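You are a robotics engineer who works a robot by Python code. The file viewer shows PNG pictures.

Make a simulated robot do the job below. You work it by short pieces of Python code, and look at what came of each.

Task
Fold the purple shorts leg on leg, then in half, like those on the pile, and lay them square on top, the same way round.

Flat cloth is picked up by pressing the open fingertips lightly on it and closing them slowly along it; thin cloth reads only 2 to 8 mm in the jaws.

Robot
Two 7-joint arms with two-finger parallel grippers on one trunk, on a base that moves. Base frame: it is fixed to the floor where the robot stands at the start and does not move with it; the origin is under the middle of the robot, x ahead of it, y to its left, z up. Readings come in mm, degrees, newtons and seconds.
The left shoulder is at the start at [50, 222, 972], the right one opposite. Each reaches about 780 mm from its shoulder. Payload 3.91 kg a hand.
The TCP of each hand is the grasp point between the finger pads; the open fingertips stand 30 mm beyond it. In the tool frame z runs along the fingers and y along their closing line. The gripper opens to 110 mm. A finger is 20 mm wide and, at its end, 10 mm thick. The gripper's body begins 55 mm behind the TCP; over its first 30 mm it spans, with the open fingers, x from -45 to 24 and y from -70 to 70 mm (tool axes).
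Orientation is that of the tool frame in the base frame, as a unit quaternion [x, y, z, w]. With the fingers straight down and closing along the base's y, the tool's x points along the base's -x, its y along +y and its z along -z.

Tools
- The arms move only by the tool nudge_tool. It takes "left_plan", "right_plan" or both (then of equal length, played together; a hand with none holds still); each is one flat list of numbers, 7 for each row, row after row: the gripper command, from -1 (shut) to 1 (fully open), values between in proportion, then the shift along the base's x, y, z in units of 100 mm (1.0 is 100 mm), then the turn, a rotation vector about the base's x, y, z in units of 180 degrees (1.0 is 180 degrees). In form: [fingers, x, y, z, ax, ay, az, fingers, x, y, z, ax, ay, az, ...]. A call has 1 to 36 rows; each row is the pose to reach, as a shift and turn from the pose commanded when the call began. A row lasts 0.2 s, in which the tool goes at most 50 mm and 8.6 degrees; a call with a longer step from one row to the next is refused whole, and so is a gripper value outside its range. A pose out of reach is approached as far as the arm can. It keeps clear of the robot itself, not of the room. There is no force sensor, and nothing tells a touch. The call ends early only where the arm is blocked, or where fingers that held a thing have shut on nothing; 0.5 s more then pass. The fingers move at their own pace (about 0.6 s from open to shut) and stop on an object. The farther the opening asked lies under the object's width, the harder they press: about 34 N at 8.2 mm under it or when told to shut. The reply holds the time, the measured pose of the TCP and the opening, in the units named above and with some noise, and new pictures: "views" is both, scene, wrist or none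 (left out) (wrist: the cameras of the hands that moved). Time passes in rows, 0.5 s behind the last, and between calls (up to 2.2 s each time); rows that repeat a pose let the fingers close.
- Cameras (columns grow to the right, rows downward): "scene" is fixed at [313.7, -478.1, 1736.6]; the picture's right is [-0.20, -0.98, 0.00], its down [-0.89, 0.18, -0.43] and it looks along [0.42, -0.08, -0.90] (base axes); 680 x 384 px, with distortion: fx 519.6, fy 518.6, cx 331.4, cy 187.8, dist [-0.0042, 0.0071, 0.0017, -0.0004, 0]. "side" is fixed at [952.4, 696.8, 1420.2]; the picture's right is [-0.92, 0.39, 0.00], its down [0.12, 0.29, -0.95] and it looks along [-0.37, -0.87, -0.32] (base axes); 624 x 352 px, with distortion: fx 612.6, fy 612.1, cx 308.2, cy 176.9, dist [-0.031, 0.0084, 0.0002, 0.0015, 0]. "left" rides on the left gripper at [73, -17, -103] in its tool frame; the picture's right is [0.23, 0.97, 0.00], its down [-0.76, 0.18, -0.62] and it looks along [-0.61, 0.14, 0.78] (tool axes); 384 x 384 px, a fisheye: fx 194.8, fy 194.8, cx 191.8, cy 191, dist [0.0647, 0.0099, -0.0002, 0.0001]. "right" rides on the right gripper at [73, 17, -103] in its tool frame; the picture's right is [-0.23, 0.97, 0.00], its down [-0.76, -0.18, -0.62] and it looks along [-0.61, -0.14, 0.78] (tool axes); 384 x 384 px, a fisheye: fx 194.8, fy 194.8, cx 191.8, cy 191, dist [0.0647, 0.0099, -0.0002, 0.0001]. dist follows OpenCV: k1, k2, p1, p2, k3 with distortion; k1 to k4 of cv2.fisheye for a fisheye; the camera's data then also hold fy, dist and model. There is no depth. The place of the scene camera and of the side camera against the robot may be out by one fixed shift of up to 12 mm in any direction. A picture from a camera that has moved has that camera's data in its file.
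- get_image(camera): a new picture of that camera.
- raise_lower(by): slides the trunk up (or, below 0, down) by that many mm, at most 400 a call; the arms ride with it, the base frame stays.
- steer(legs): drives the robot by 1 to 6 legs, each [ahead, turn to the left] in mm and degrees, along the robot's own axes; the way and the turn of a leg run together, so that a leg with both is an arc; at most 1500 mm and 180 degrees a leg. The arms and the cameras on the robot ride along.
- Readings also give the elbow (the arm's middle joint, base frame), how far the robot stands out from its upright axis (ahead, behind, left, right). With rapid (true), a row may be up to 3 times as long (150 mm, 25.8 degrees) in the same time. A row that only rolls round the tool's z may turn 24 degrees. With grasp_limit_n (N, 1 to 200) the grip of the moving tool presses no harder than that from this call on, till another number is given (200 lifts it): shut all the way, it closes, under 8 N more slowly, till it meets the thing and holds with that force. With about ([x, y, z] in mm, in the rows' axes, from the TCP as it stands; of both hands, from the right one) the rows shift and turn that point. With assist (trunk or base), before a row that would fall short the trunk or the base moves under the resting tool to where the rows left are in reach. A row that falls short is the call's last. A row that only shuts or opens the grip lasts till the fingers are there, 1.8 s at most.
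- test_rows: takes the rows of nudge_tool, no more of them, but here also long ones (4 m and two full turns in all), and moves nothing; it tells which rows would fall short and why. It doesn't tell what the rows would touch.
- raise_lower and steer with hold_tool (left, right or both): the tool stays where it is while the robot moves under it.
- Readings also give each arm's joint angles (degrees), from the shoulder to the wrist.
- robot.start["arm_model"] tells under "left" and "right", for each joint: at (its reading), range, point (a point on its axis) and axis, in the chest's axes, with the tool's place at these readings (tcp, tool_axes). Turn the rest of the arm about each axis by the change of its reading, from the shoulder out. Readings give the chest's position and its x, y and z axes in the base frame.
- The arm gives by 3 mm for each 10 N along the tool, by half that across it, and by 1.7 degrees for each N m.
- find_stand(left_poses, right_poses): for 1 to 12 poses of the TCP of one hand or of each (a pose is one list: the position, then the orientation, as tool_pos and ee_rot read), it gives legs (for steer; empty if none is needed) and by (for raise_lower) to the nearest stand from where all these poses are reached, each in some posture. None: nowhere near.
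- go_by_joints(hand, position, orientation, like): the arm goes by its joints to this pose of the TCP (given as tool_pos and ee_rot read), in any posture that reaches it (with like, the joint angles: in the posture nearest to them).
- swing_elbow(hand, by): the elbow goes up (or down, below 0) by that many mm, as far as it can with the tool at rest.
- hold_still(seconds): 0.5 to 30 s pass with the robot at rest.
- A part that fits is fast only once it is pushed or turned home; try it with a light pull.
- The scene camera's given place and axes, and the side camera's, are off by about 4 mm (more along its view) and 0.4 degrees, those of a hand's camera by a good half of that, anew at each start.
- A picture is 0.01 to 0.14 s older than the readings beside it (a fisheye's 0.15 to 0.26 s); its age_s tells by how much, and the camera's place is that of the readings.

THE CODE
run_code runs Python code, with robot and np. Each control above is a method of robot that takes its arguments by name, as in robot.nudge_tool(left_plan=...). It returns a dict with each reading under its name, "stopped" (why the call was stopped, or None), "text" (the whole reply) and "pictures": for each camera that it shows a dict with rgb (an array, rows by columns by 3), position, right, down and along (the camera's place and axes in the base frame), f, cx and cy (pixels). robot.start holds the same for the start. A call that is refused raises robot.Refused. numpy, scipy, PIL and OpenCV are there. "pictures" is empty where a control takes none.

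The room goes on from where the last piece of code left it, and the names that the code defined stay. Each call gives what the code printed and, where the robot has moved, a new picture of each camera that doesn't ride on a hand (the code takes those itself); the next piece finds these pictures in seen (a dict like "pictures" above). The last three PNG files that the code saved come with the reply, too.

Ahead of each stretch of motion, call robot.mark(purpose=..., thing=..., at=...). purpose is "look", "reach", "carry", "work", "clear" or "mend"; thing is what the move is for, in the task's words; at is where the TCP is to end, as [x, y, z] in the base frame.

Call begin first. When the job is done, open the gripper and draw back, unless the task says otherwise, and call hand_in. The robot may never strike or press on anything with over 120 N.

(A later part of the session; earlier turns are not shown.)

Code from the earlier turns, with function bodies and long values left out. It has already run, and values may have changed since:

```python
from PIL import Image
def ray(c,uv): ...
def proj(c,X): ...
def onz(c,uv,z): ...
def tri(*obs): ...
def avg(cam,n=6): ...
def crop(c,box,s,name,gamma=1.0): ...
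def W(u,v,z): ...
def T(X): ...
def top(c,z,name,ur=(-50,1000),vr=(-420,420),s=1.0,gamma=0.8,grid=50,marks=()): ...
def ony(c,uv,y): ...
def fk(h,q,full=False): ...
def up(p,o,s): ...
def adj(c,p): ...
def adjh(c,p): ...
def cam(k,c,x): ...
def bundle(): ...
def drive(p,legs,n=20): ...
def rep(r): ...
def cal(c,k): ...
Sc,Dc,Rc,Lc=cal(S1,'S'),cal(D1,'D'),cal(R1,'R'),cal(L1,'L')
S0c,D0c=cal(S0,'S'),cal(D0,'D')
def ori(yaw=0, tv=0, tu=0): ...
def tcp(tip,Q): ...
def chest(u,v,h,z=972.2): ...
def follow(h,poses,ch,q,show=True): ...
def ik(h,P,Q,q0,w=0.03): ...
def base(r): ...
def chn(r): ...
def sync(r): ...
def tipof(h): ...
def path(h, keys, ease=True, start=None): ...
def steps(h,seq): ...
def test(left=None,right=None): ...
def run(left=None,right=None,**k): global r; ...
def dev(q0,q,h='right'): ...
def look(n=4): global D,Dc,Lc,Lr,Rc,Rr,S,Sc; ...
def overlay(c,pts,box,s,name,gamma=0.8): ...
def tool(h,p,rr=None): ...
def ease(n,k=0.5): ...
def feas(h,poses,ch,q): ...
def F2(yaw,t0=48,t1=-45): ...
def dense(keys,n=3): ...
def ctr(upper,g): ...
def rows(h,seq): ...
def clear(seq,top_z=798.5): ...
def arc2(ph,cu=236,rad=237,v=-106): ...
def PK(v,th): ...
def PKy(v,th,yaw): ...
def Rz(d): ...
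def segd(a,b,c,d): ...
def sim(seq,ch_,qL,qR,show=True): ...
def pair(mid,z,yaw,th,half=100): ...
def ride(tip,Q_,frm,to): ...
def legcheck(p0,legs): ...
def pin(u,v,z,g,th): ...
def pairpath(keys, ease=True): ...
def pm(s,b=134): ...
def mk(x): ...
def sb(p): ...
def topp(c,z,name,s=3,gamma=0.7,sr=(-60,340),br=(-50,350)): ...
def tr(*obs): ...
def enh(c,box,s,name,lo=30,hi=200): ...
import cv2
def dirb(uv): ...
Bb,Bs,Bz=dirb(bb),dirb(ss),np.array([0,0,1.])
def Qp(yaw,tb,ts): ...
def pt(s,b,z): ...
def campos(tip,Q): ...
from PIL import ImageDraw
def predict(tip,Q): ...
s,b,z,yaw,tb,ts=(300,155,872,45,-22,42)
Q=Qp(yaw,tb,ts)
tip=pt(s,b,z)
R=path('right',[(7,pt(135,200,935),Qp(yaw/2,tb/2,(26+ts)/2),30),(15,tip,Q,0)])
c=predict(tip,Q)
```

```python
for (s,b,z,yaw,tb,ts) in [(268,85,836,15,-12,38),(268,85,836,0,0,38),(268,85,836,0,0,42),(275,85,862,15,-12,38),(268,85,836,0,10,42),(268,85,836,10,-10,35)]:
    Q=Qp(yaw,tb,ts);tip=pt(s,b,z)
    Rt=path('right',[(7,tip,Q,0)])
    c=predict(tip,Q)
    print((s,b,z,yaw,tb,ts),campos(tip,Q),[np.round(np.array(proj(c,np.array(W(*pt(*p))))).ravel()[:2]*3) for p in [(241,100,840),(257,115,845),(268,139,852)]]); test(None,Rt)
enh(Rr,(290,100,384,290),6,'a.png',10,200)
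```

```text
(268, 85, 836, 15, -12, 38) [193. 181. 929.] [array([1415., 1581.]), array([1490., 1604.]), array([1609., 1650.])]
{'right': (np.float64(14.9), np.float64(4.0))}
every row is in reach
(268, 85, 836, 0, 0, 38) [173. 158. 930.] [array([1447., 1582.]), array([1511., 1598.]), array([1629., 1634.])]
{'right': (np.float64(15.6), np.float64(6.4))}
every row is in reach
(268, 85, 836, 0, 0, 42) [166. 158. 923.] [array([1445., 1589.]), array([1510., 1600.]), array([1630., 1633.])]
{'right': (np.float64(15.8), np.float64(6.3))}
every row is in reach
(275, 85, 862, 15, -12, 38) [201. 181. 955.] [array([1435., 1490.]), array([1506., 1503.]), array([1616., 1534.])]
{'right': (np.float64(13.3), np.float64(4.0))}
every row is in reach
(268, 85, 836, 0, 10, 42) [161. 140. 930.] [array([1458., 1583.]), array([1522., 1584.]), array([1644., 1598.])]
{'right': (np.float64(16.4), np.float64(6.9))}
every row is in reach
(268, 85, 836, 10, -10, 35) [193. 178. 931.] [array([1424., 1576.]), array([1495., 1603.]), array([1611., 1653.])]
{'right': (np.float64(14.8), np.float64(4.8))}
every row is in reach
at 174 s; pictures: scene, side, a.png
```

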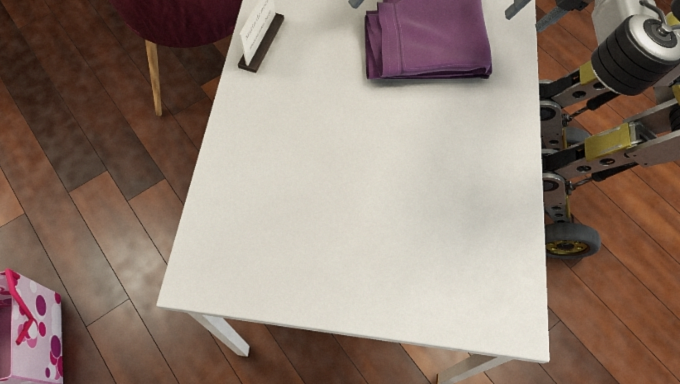

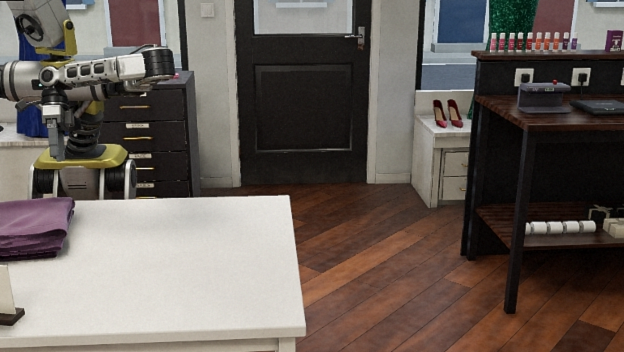

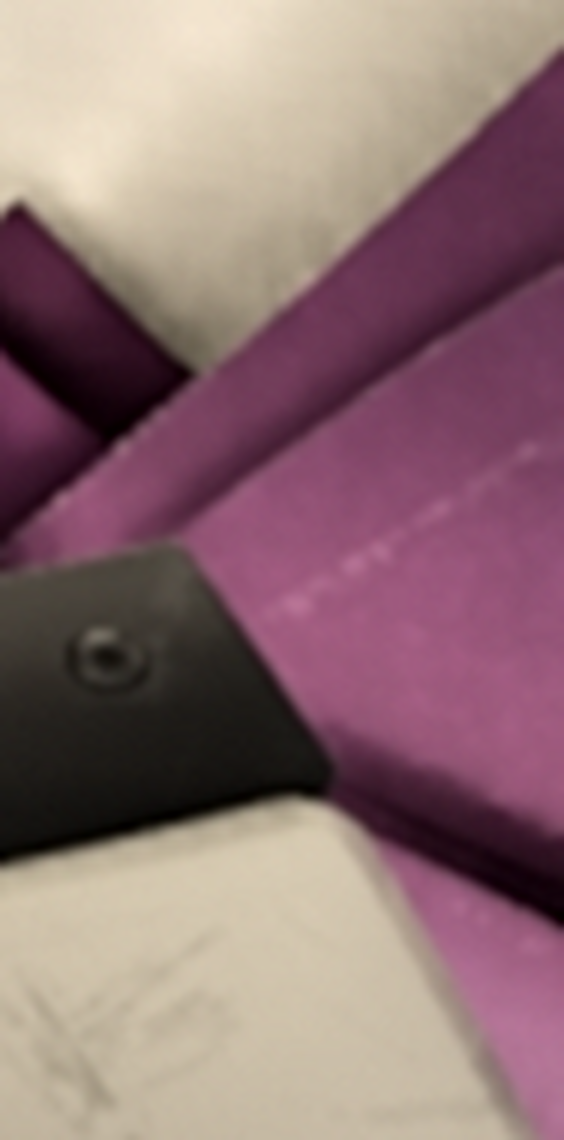

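```python
Q=Qp(22,-12,38);tip=pt(280,80,860)
R=path('right',[(6,tip,Q,0)])
test(None,R)
robot.mark(purpose='reach',thing='turned-back waistband corner of the purple shorts',at=[float(x) for x in np.array(W(*tip))-30*Q[:,2]])
Rc1=dict(Rc)
run(None,R)
look(10)
crop(Rr,(0,0,384,384),3,'a.png')
enh(Rr,(185,80,305,220),8,'b.png',10,220)
```

```text
{'right': (np.float64(16.0), np.float64(3.6))}
every row is in reach
right tip [619.1  48.8 860.1] cmd [619.3  48.3 860. ] ang err 0.2 open 0.0 [83.6, -11.0, -95.7, 30.5, 74.8, -45.9, -69.9]
t 175.6 stopped None chest z 1103.2 ["right joints allow a turn about the tool's z of: [240.0, -100.0]"]
at 176 s; pictures: scene, side, a.png, b.png
```

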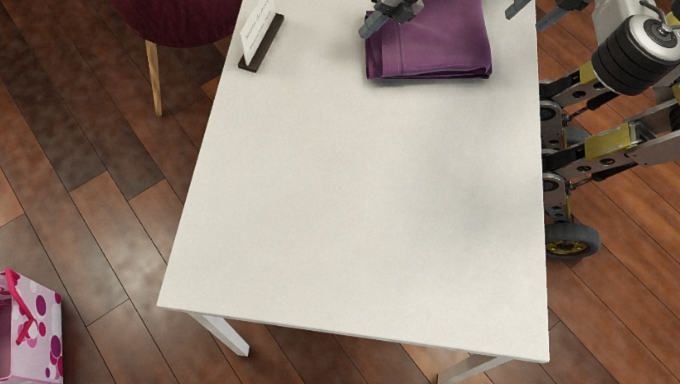

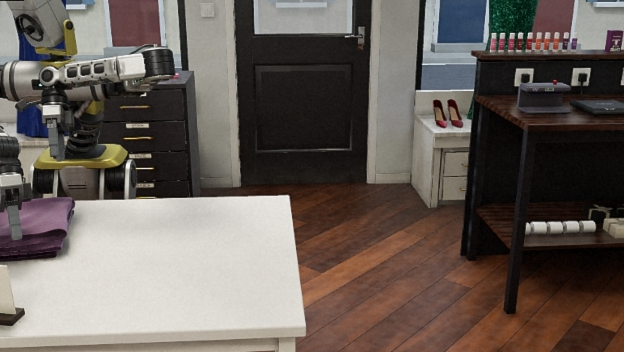

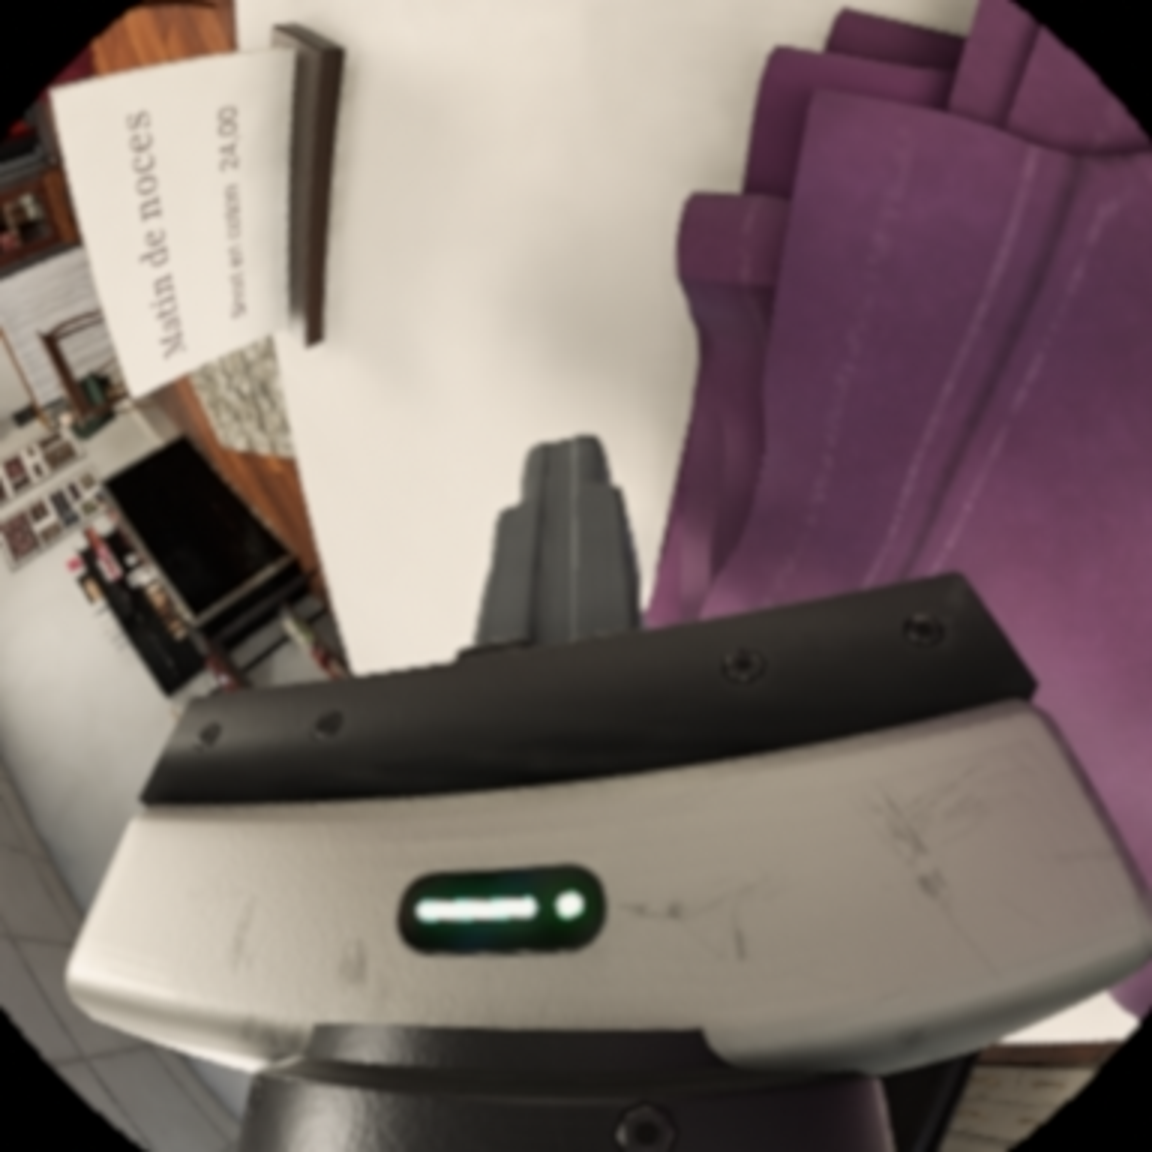

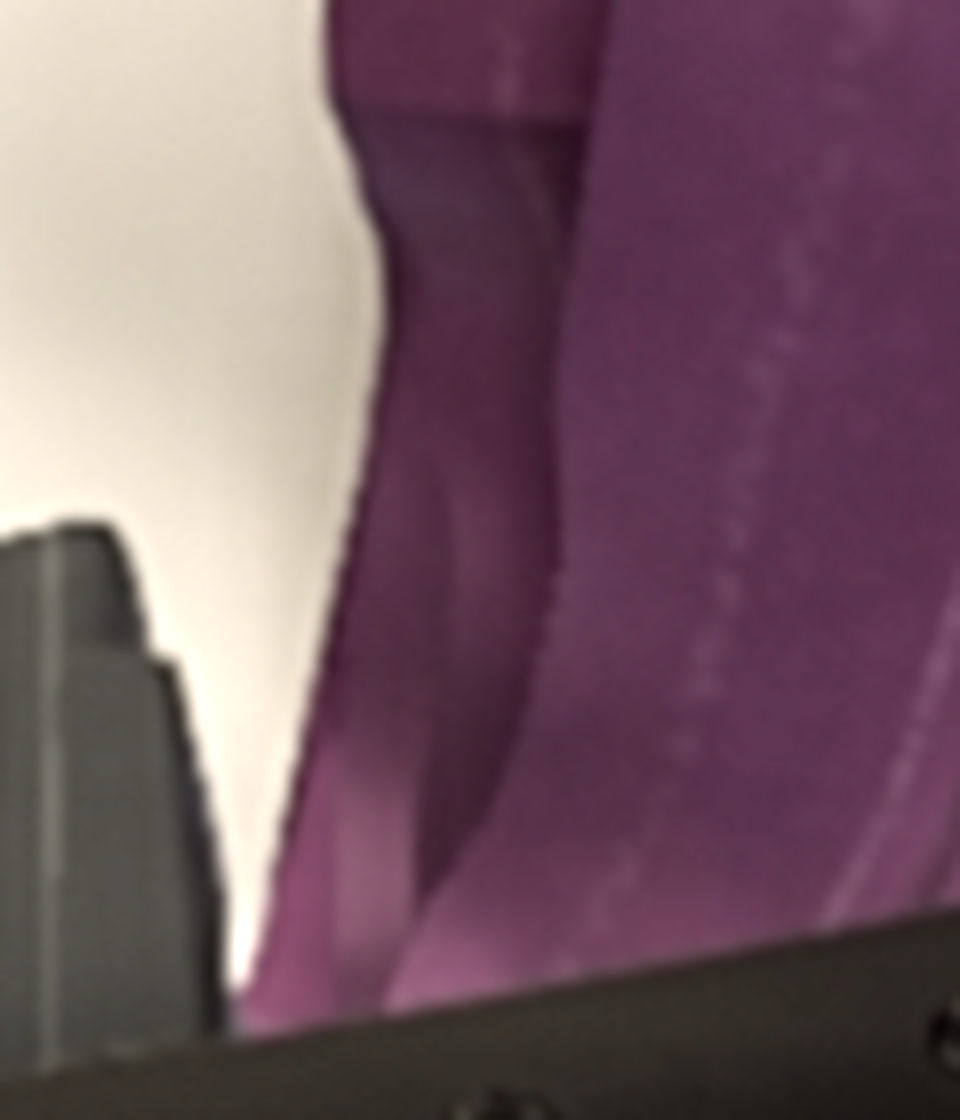

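```python
look(30)
def rect(c,z,srange,brange,k=8):
    sv=np.arange(srange[1],srange[0],-1/k); bv=np.arange(brange[1],brange[0],-1/k)
    SS,BB=np.meshgrid(sv,bv)
    O=np.array(W(*pt(0,0,z)))
    X=O+SS[...,None]*Bs+BB[...,None]*Bb
    uv=np.array(proj(c,X.reshape(-1,3))).reshape(SS.shape+(-1,))[...,:2].astype(np.float32)
    return cv2.remap(c['rgb'].astype(np.float32),uv[...,0],uv[...,1],cv2.INTER_CUBIC)
def show(ims,name,srange,brange,k,lo=20,hi=150):
    out=[]
    for im in ims:
        bl=cv2.GaussianBlur(im,(0,0),k*3); im=im+1.0*(im-bl)
        I=Image.fromarray((np.clip((im-lo)/(hi-lo),0,1)*255).astype(np.uint8)); d=ImageDraw.Draw(I)
        for s in range(srange[0],srange[1]+1,10): x=(srange[1]-s)*k; d.line([(x,0),(x,12)],fill='red'); d.text((x+2,12),str(s),fill='red')
        for b in range(brange[0],brange[1]+1,10): y=(brange[1]-b)*k; d.line([(0,y),(12,y)],fill='red'); d.text((14,y-5),str(b),fill='red')
        out.append(np.array(I))
    Image.fromarray(np.hstack(out)).save(name)
sr,br=(220,290),(30,190)
show([rect(Rc,842,sr,br,7),rect(Rc1,842,sr,br,7)],'a.png',sr,br,7)
enh(Rr,(205,50,275,215),7,'b.png',25,130)
```

```text
at 176 s; pictures: a.png, b.png
```

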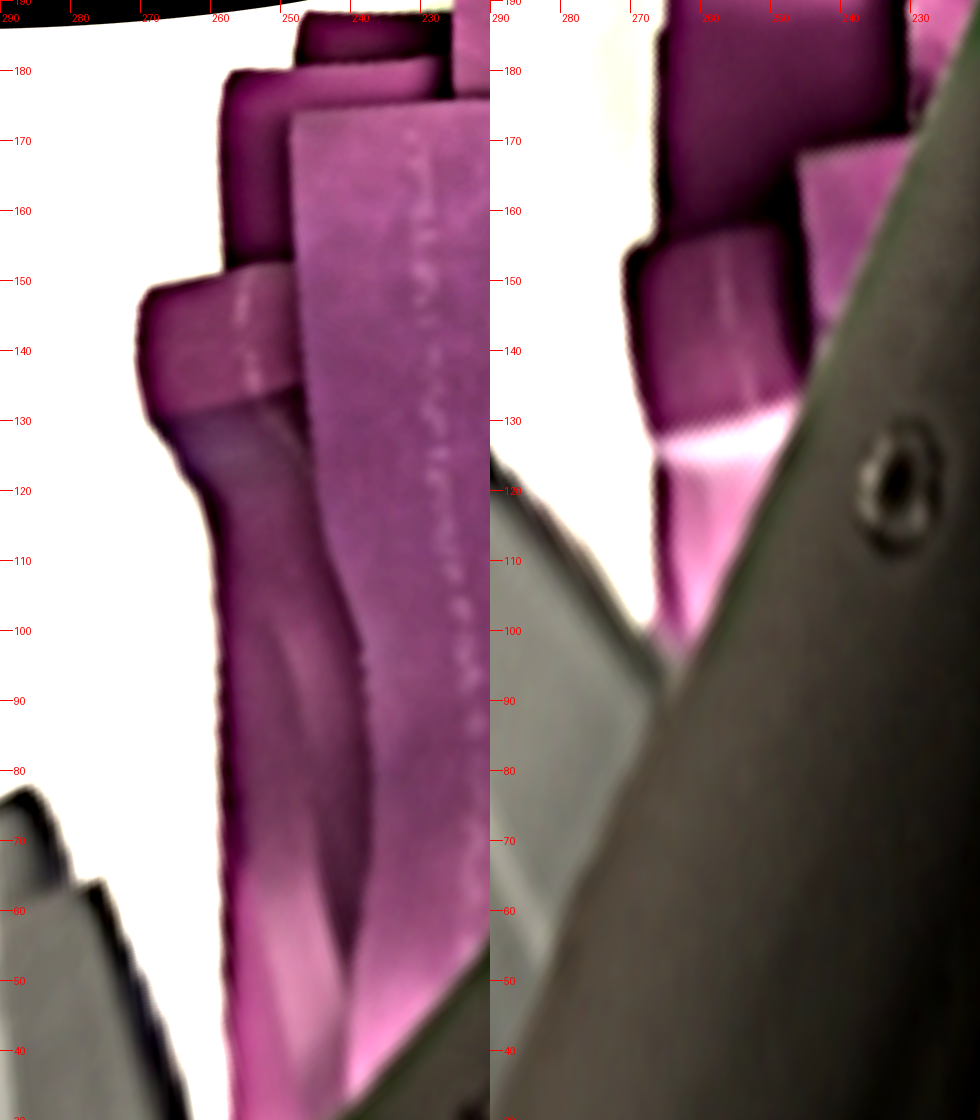

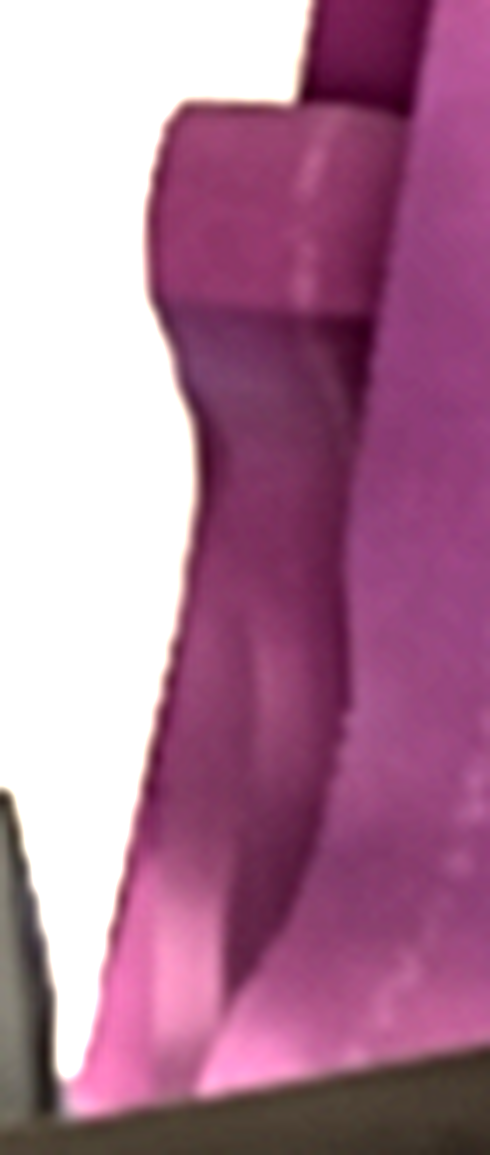

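```python
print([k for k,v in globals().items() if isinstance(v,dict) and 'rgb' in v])
print(robot.start['pictures'].keys())
S0_=robot.start['pictures']['scene']; D0_=robot.start['pictures']['side']
crop(S0_,(200,0,560,384),3,'a.png',0.8)
crop(D0_,(0,170,330,340),4,'b.png',0.8)
```

```text
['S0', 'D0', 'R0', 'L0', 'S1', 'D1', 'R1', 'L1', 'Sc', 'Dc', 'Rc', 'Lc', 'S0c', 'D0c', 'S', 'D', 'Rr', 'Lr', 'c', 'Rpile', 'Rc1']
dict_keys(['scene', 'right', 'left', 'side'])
at 176 s; pictures: a.png, b.png
```

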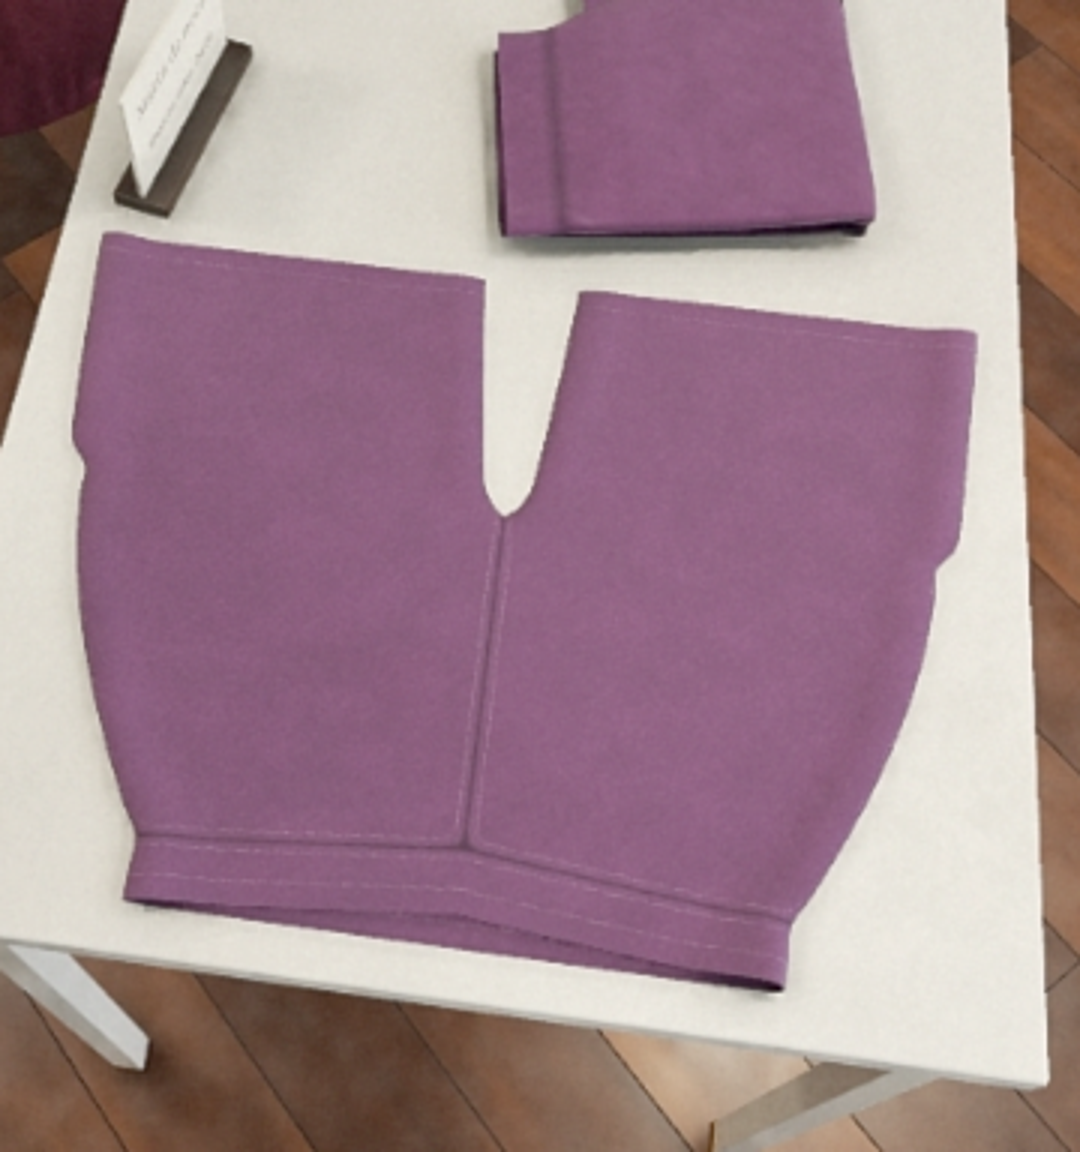

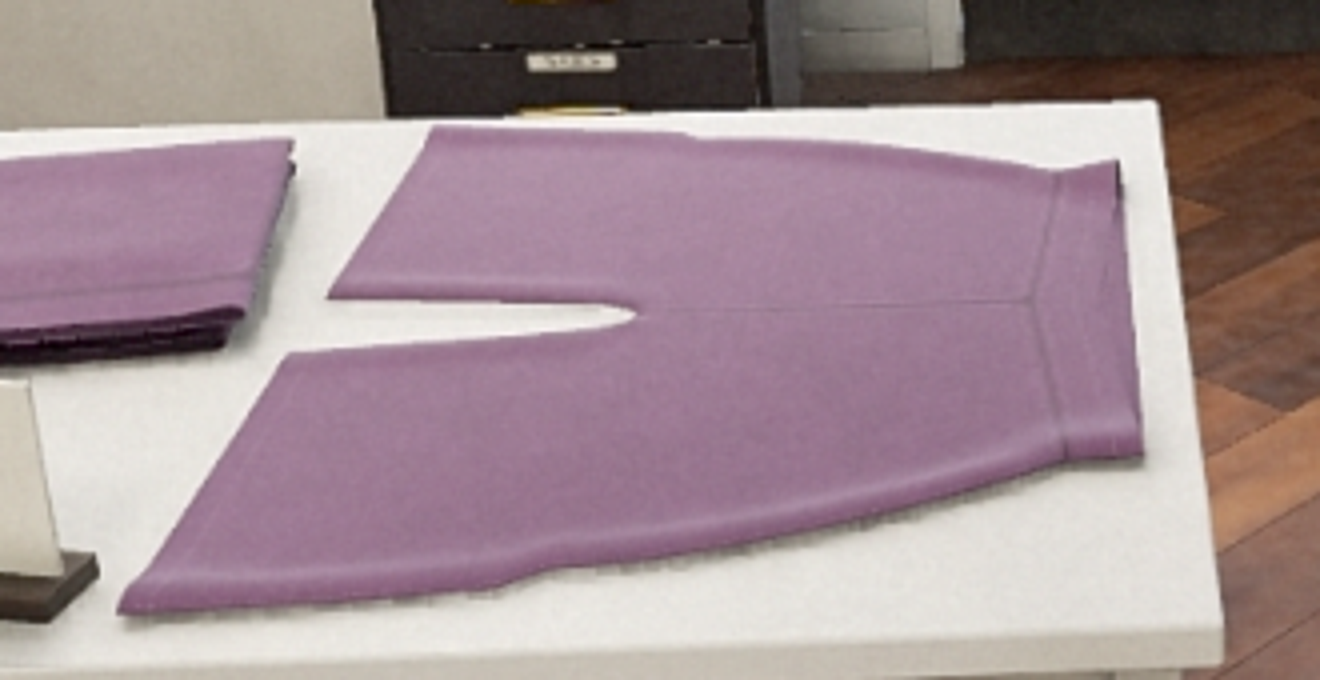

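```python
tip=pt(-30,225,965);Q=Qp(0,0,26)
R=path('right',[(4,pt(225,100,915),Qp(17,-9,35),35),(12,tip,Q,70)])
print([np.round(np.r_[sb(r[0][:2]),r[0][2]]) for r in R]); test(None,R)
robot.mark(purpose='clear',thing='purple shorts on the pile',at=[float(x) for x in np.array(W(*tip))-30*Q[:,2]])
run(None,R)
look(8)
crop(Rr,(0,0,384,384),3,'a.png')
topp(Sc,845,'b.png',s=2.5)
a=onz(S0c,(200+125/3,897/3),803);b_=onz(S0c,(200+783/3,990/3),803);print('flat waist width',np.linalg.norm(np.array(a)-np.array(b_)))
```

```text
[array([274.,  82., 871.]), array([264.,  85., 885.]), array([250.,  90., 899.]), array([231.,  97., 912.]), array([209., 107., 922.]), array([181., 119., 932.]), array([148., 135., 942.]), array([111., 153., 950.]), array([ 73., 172., 956.]), array([ 35., 191., 961.]), array([ -0., 210., 964.]), array([-30., 225., 965.])]
{'right': (np.float64(42.8), np.float64(2.8))}
every row is in reach
right tip [ 805.3 -238.7  964.9] cmd [ 805.  -239.2  965. ] ang err 0.2 open 70.1 [108.8, 42.1, -96.3, 129.9, 79.0, -81.1, -9.3]
t 178.7 stopped None chest z 1103.4 ["right joints allow a turn about the tool's z of: [180.0, -160.0]"]
flat waist width 391.9431273748616
at 179 s; pictures: scene, side, a.png, b.png
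```

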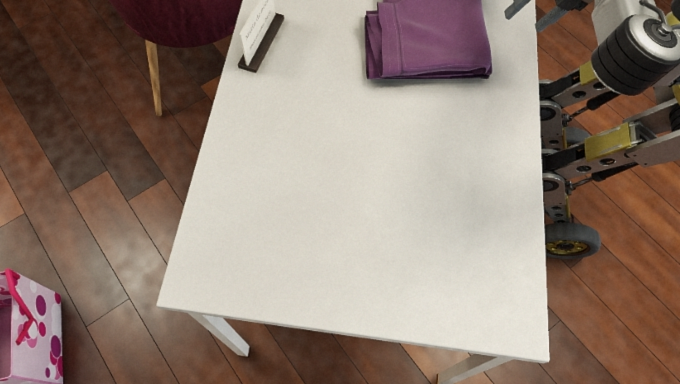

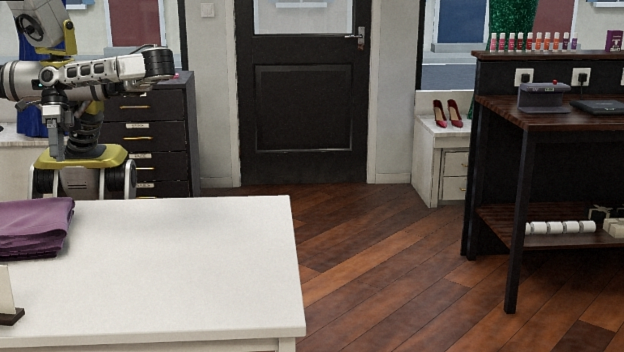

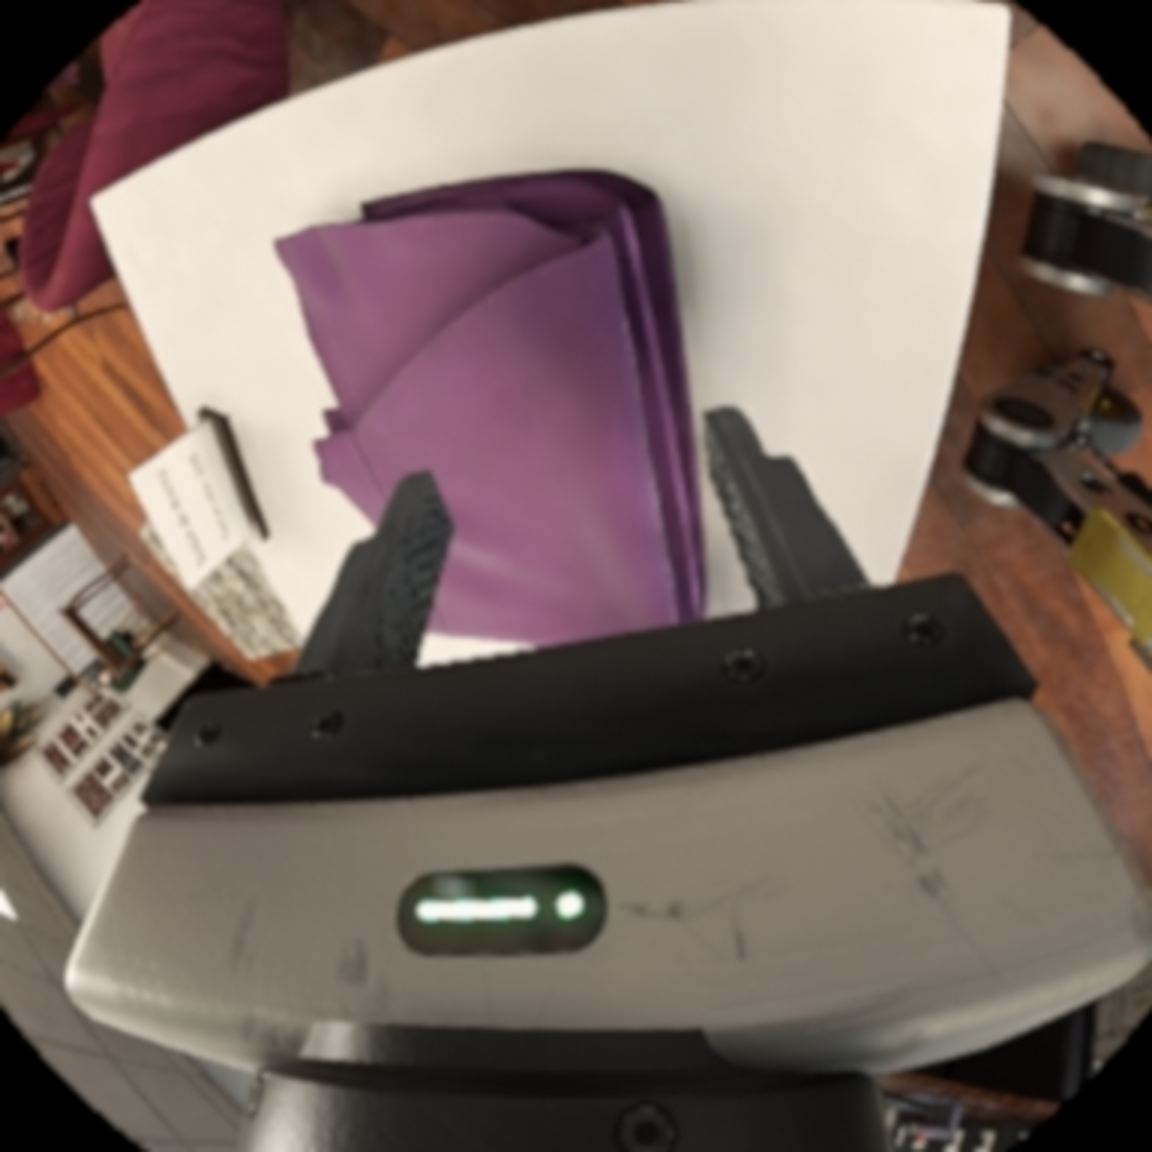

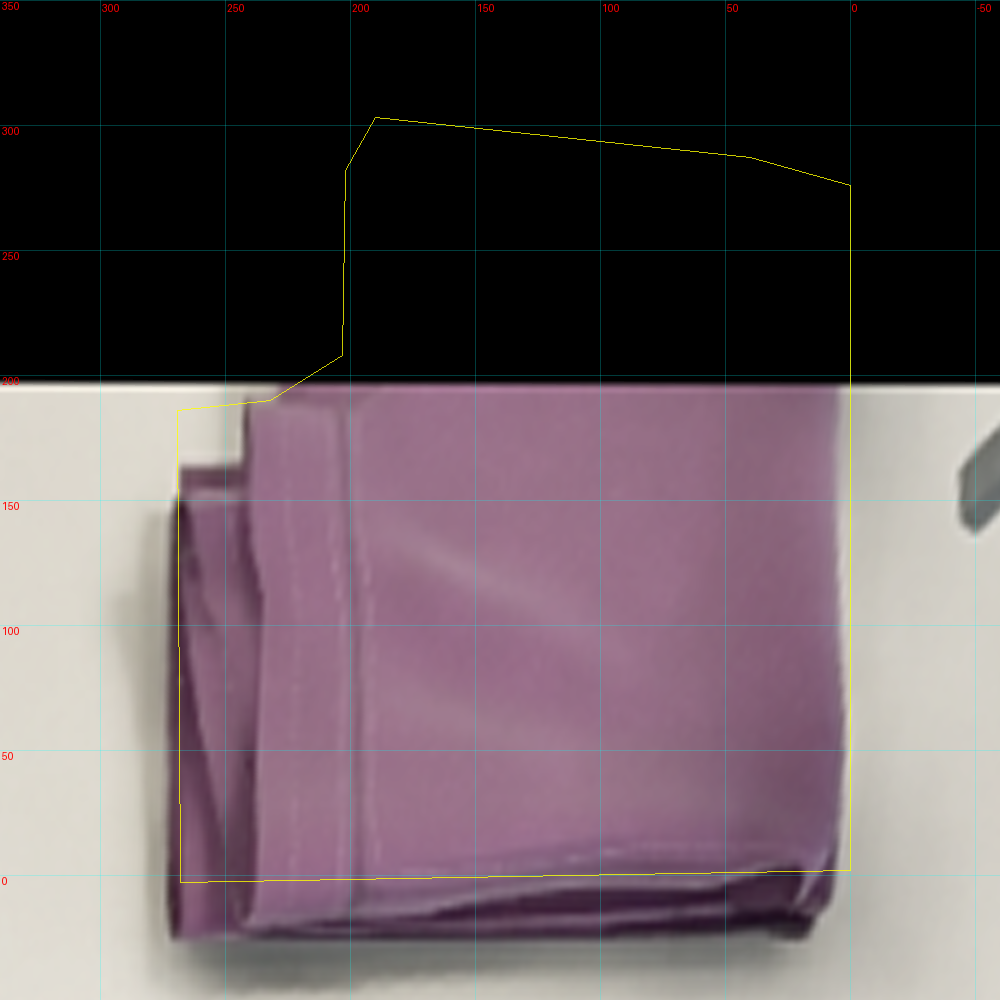

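Request:
hand_in()

```text
Handed in.
```

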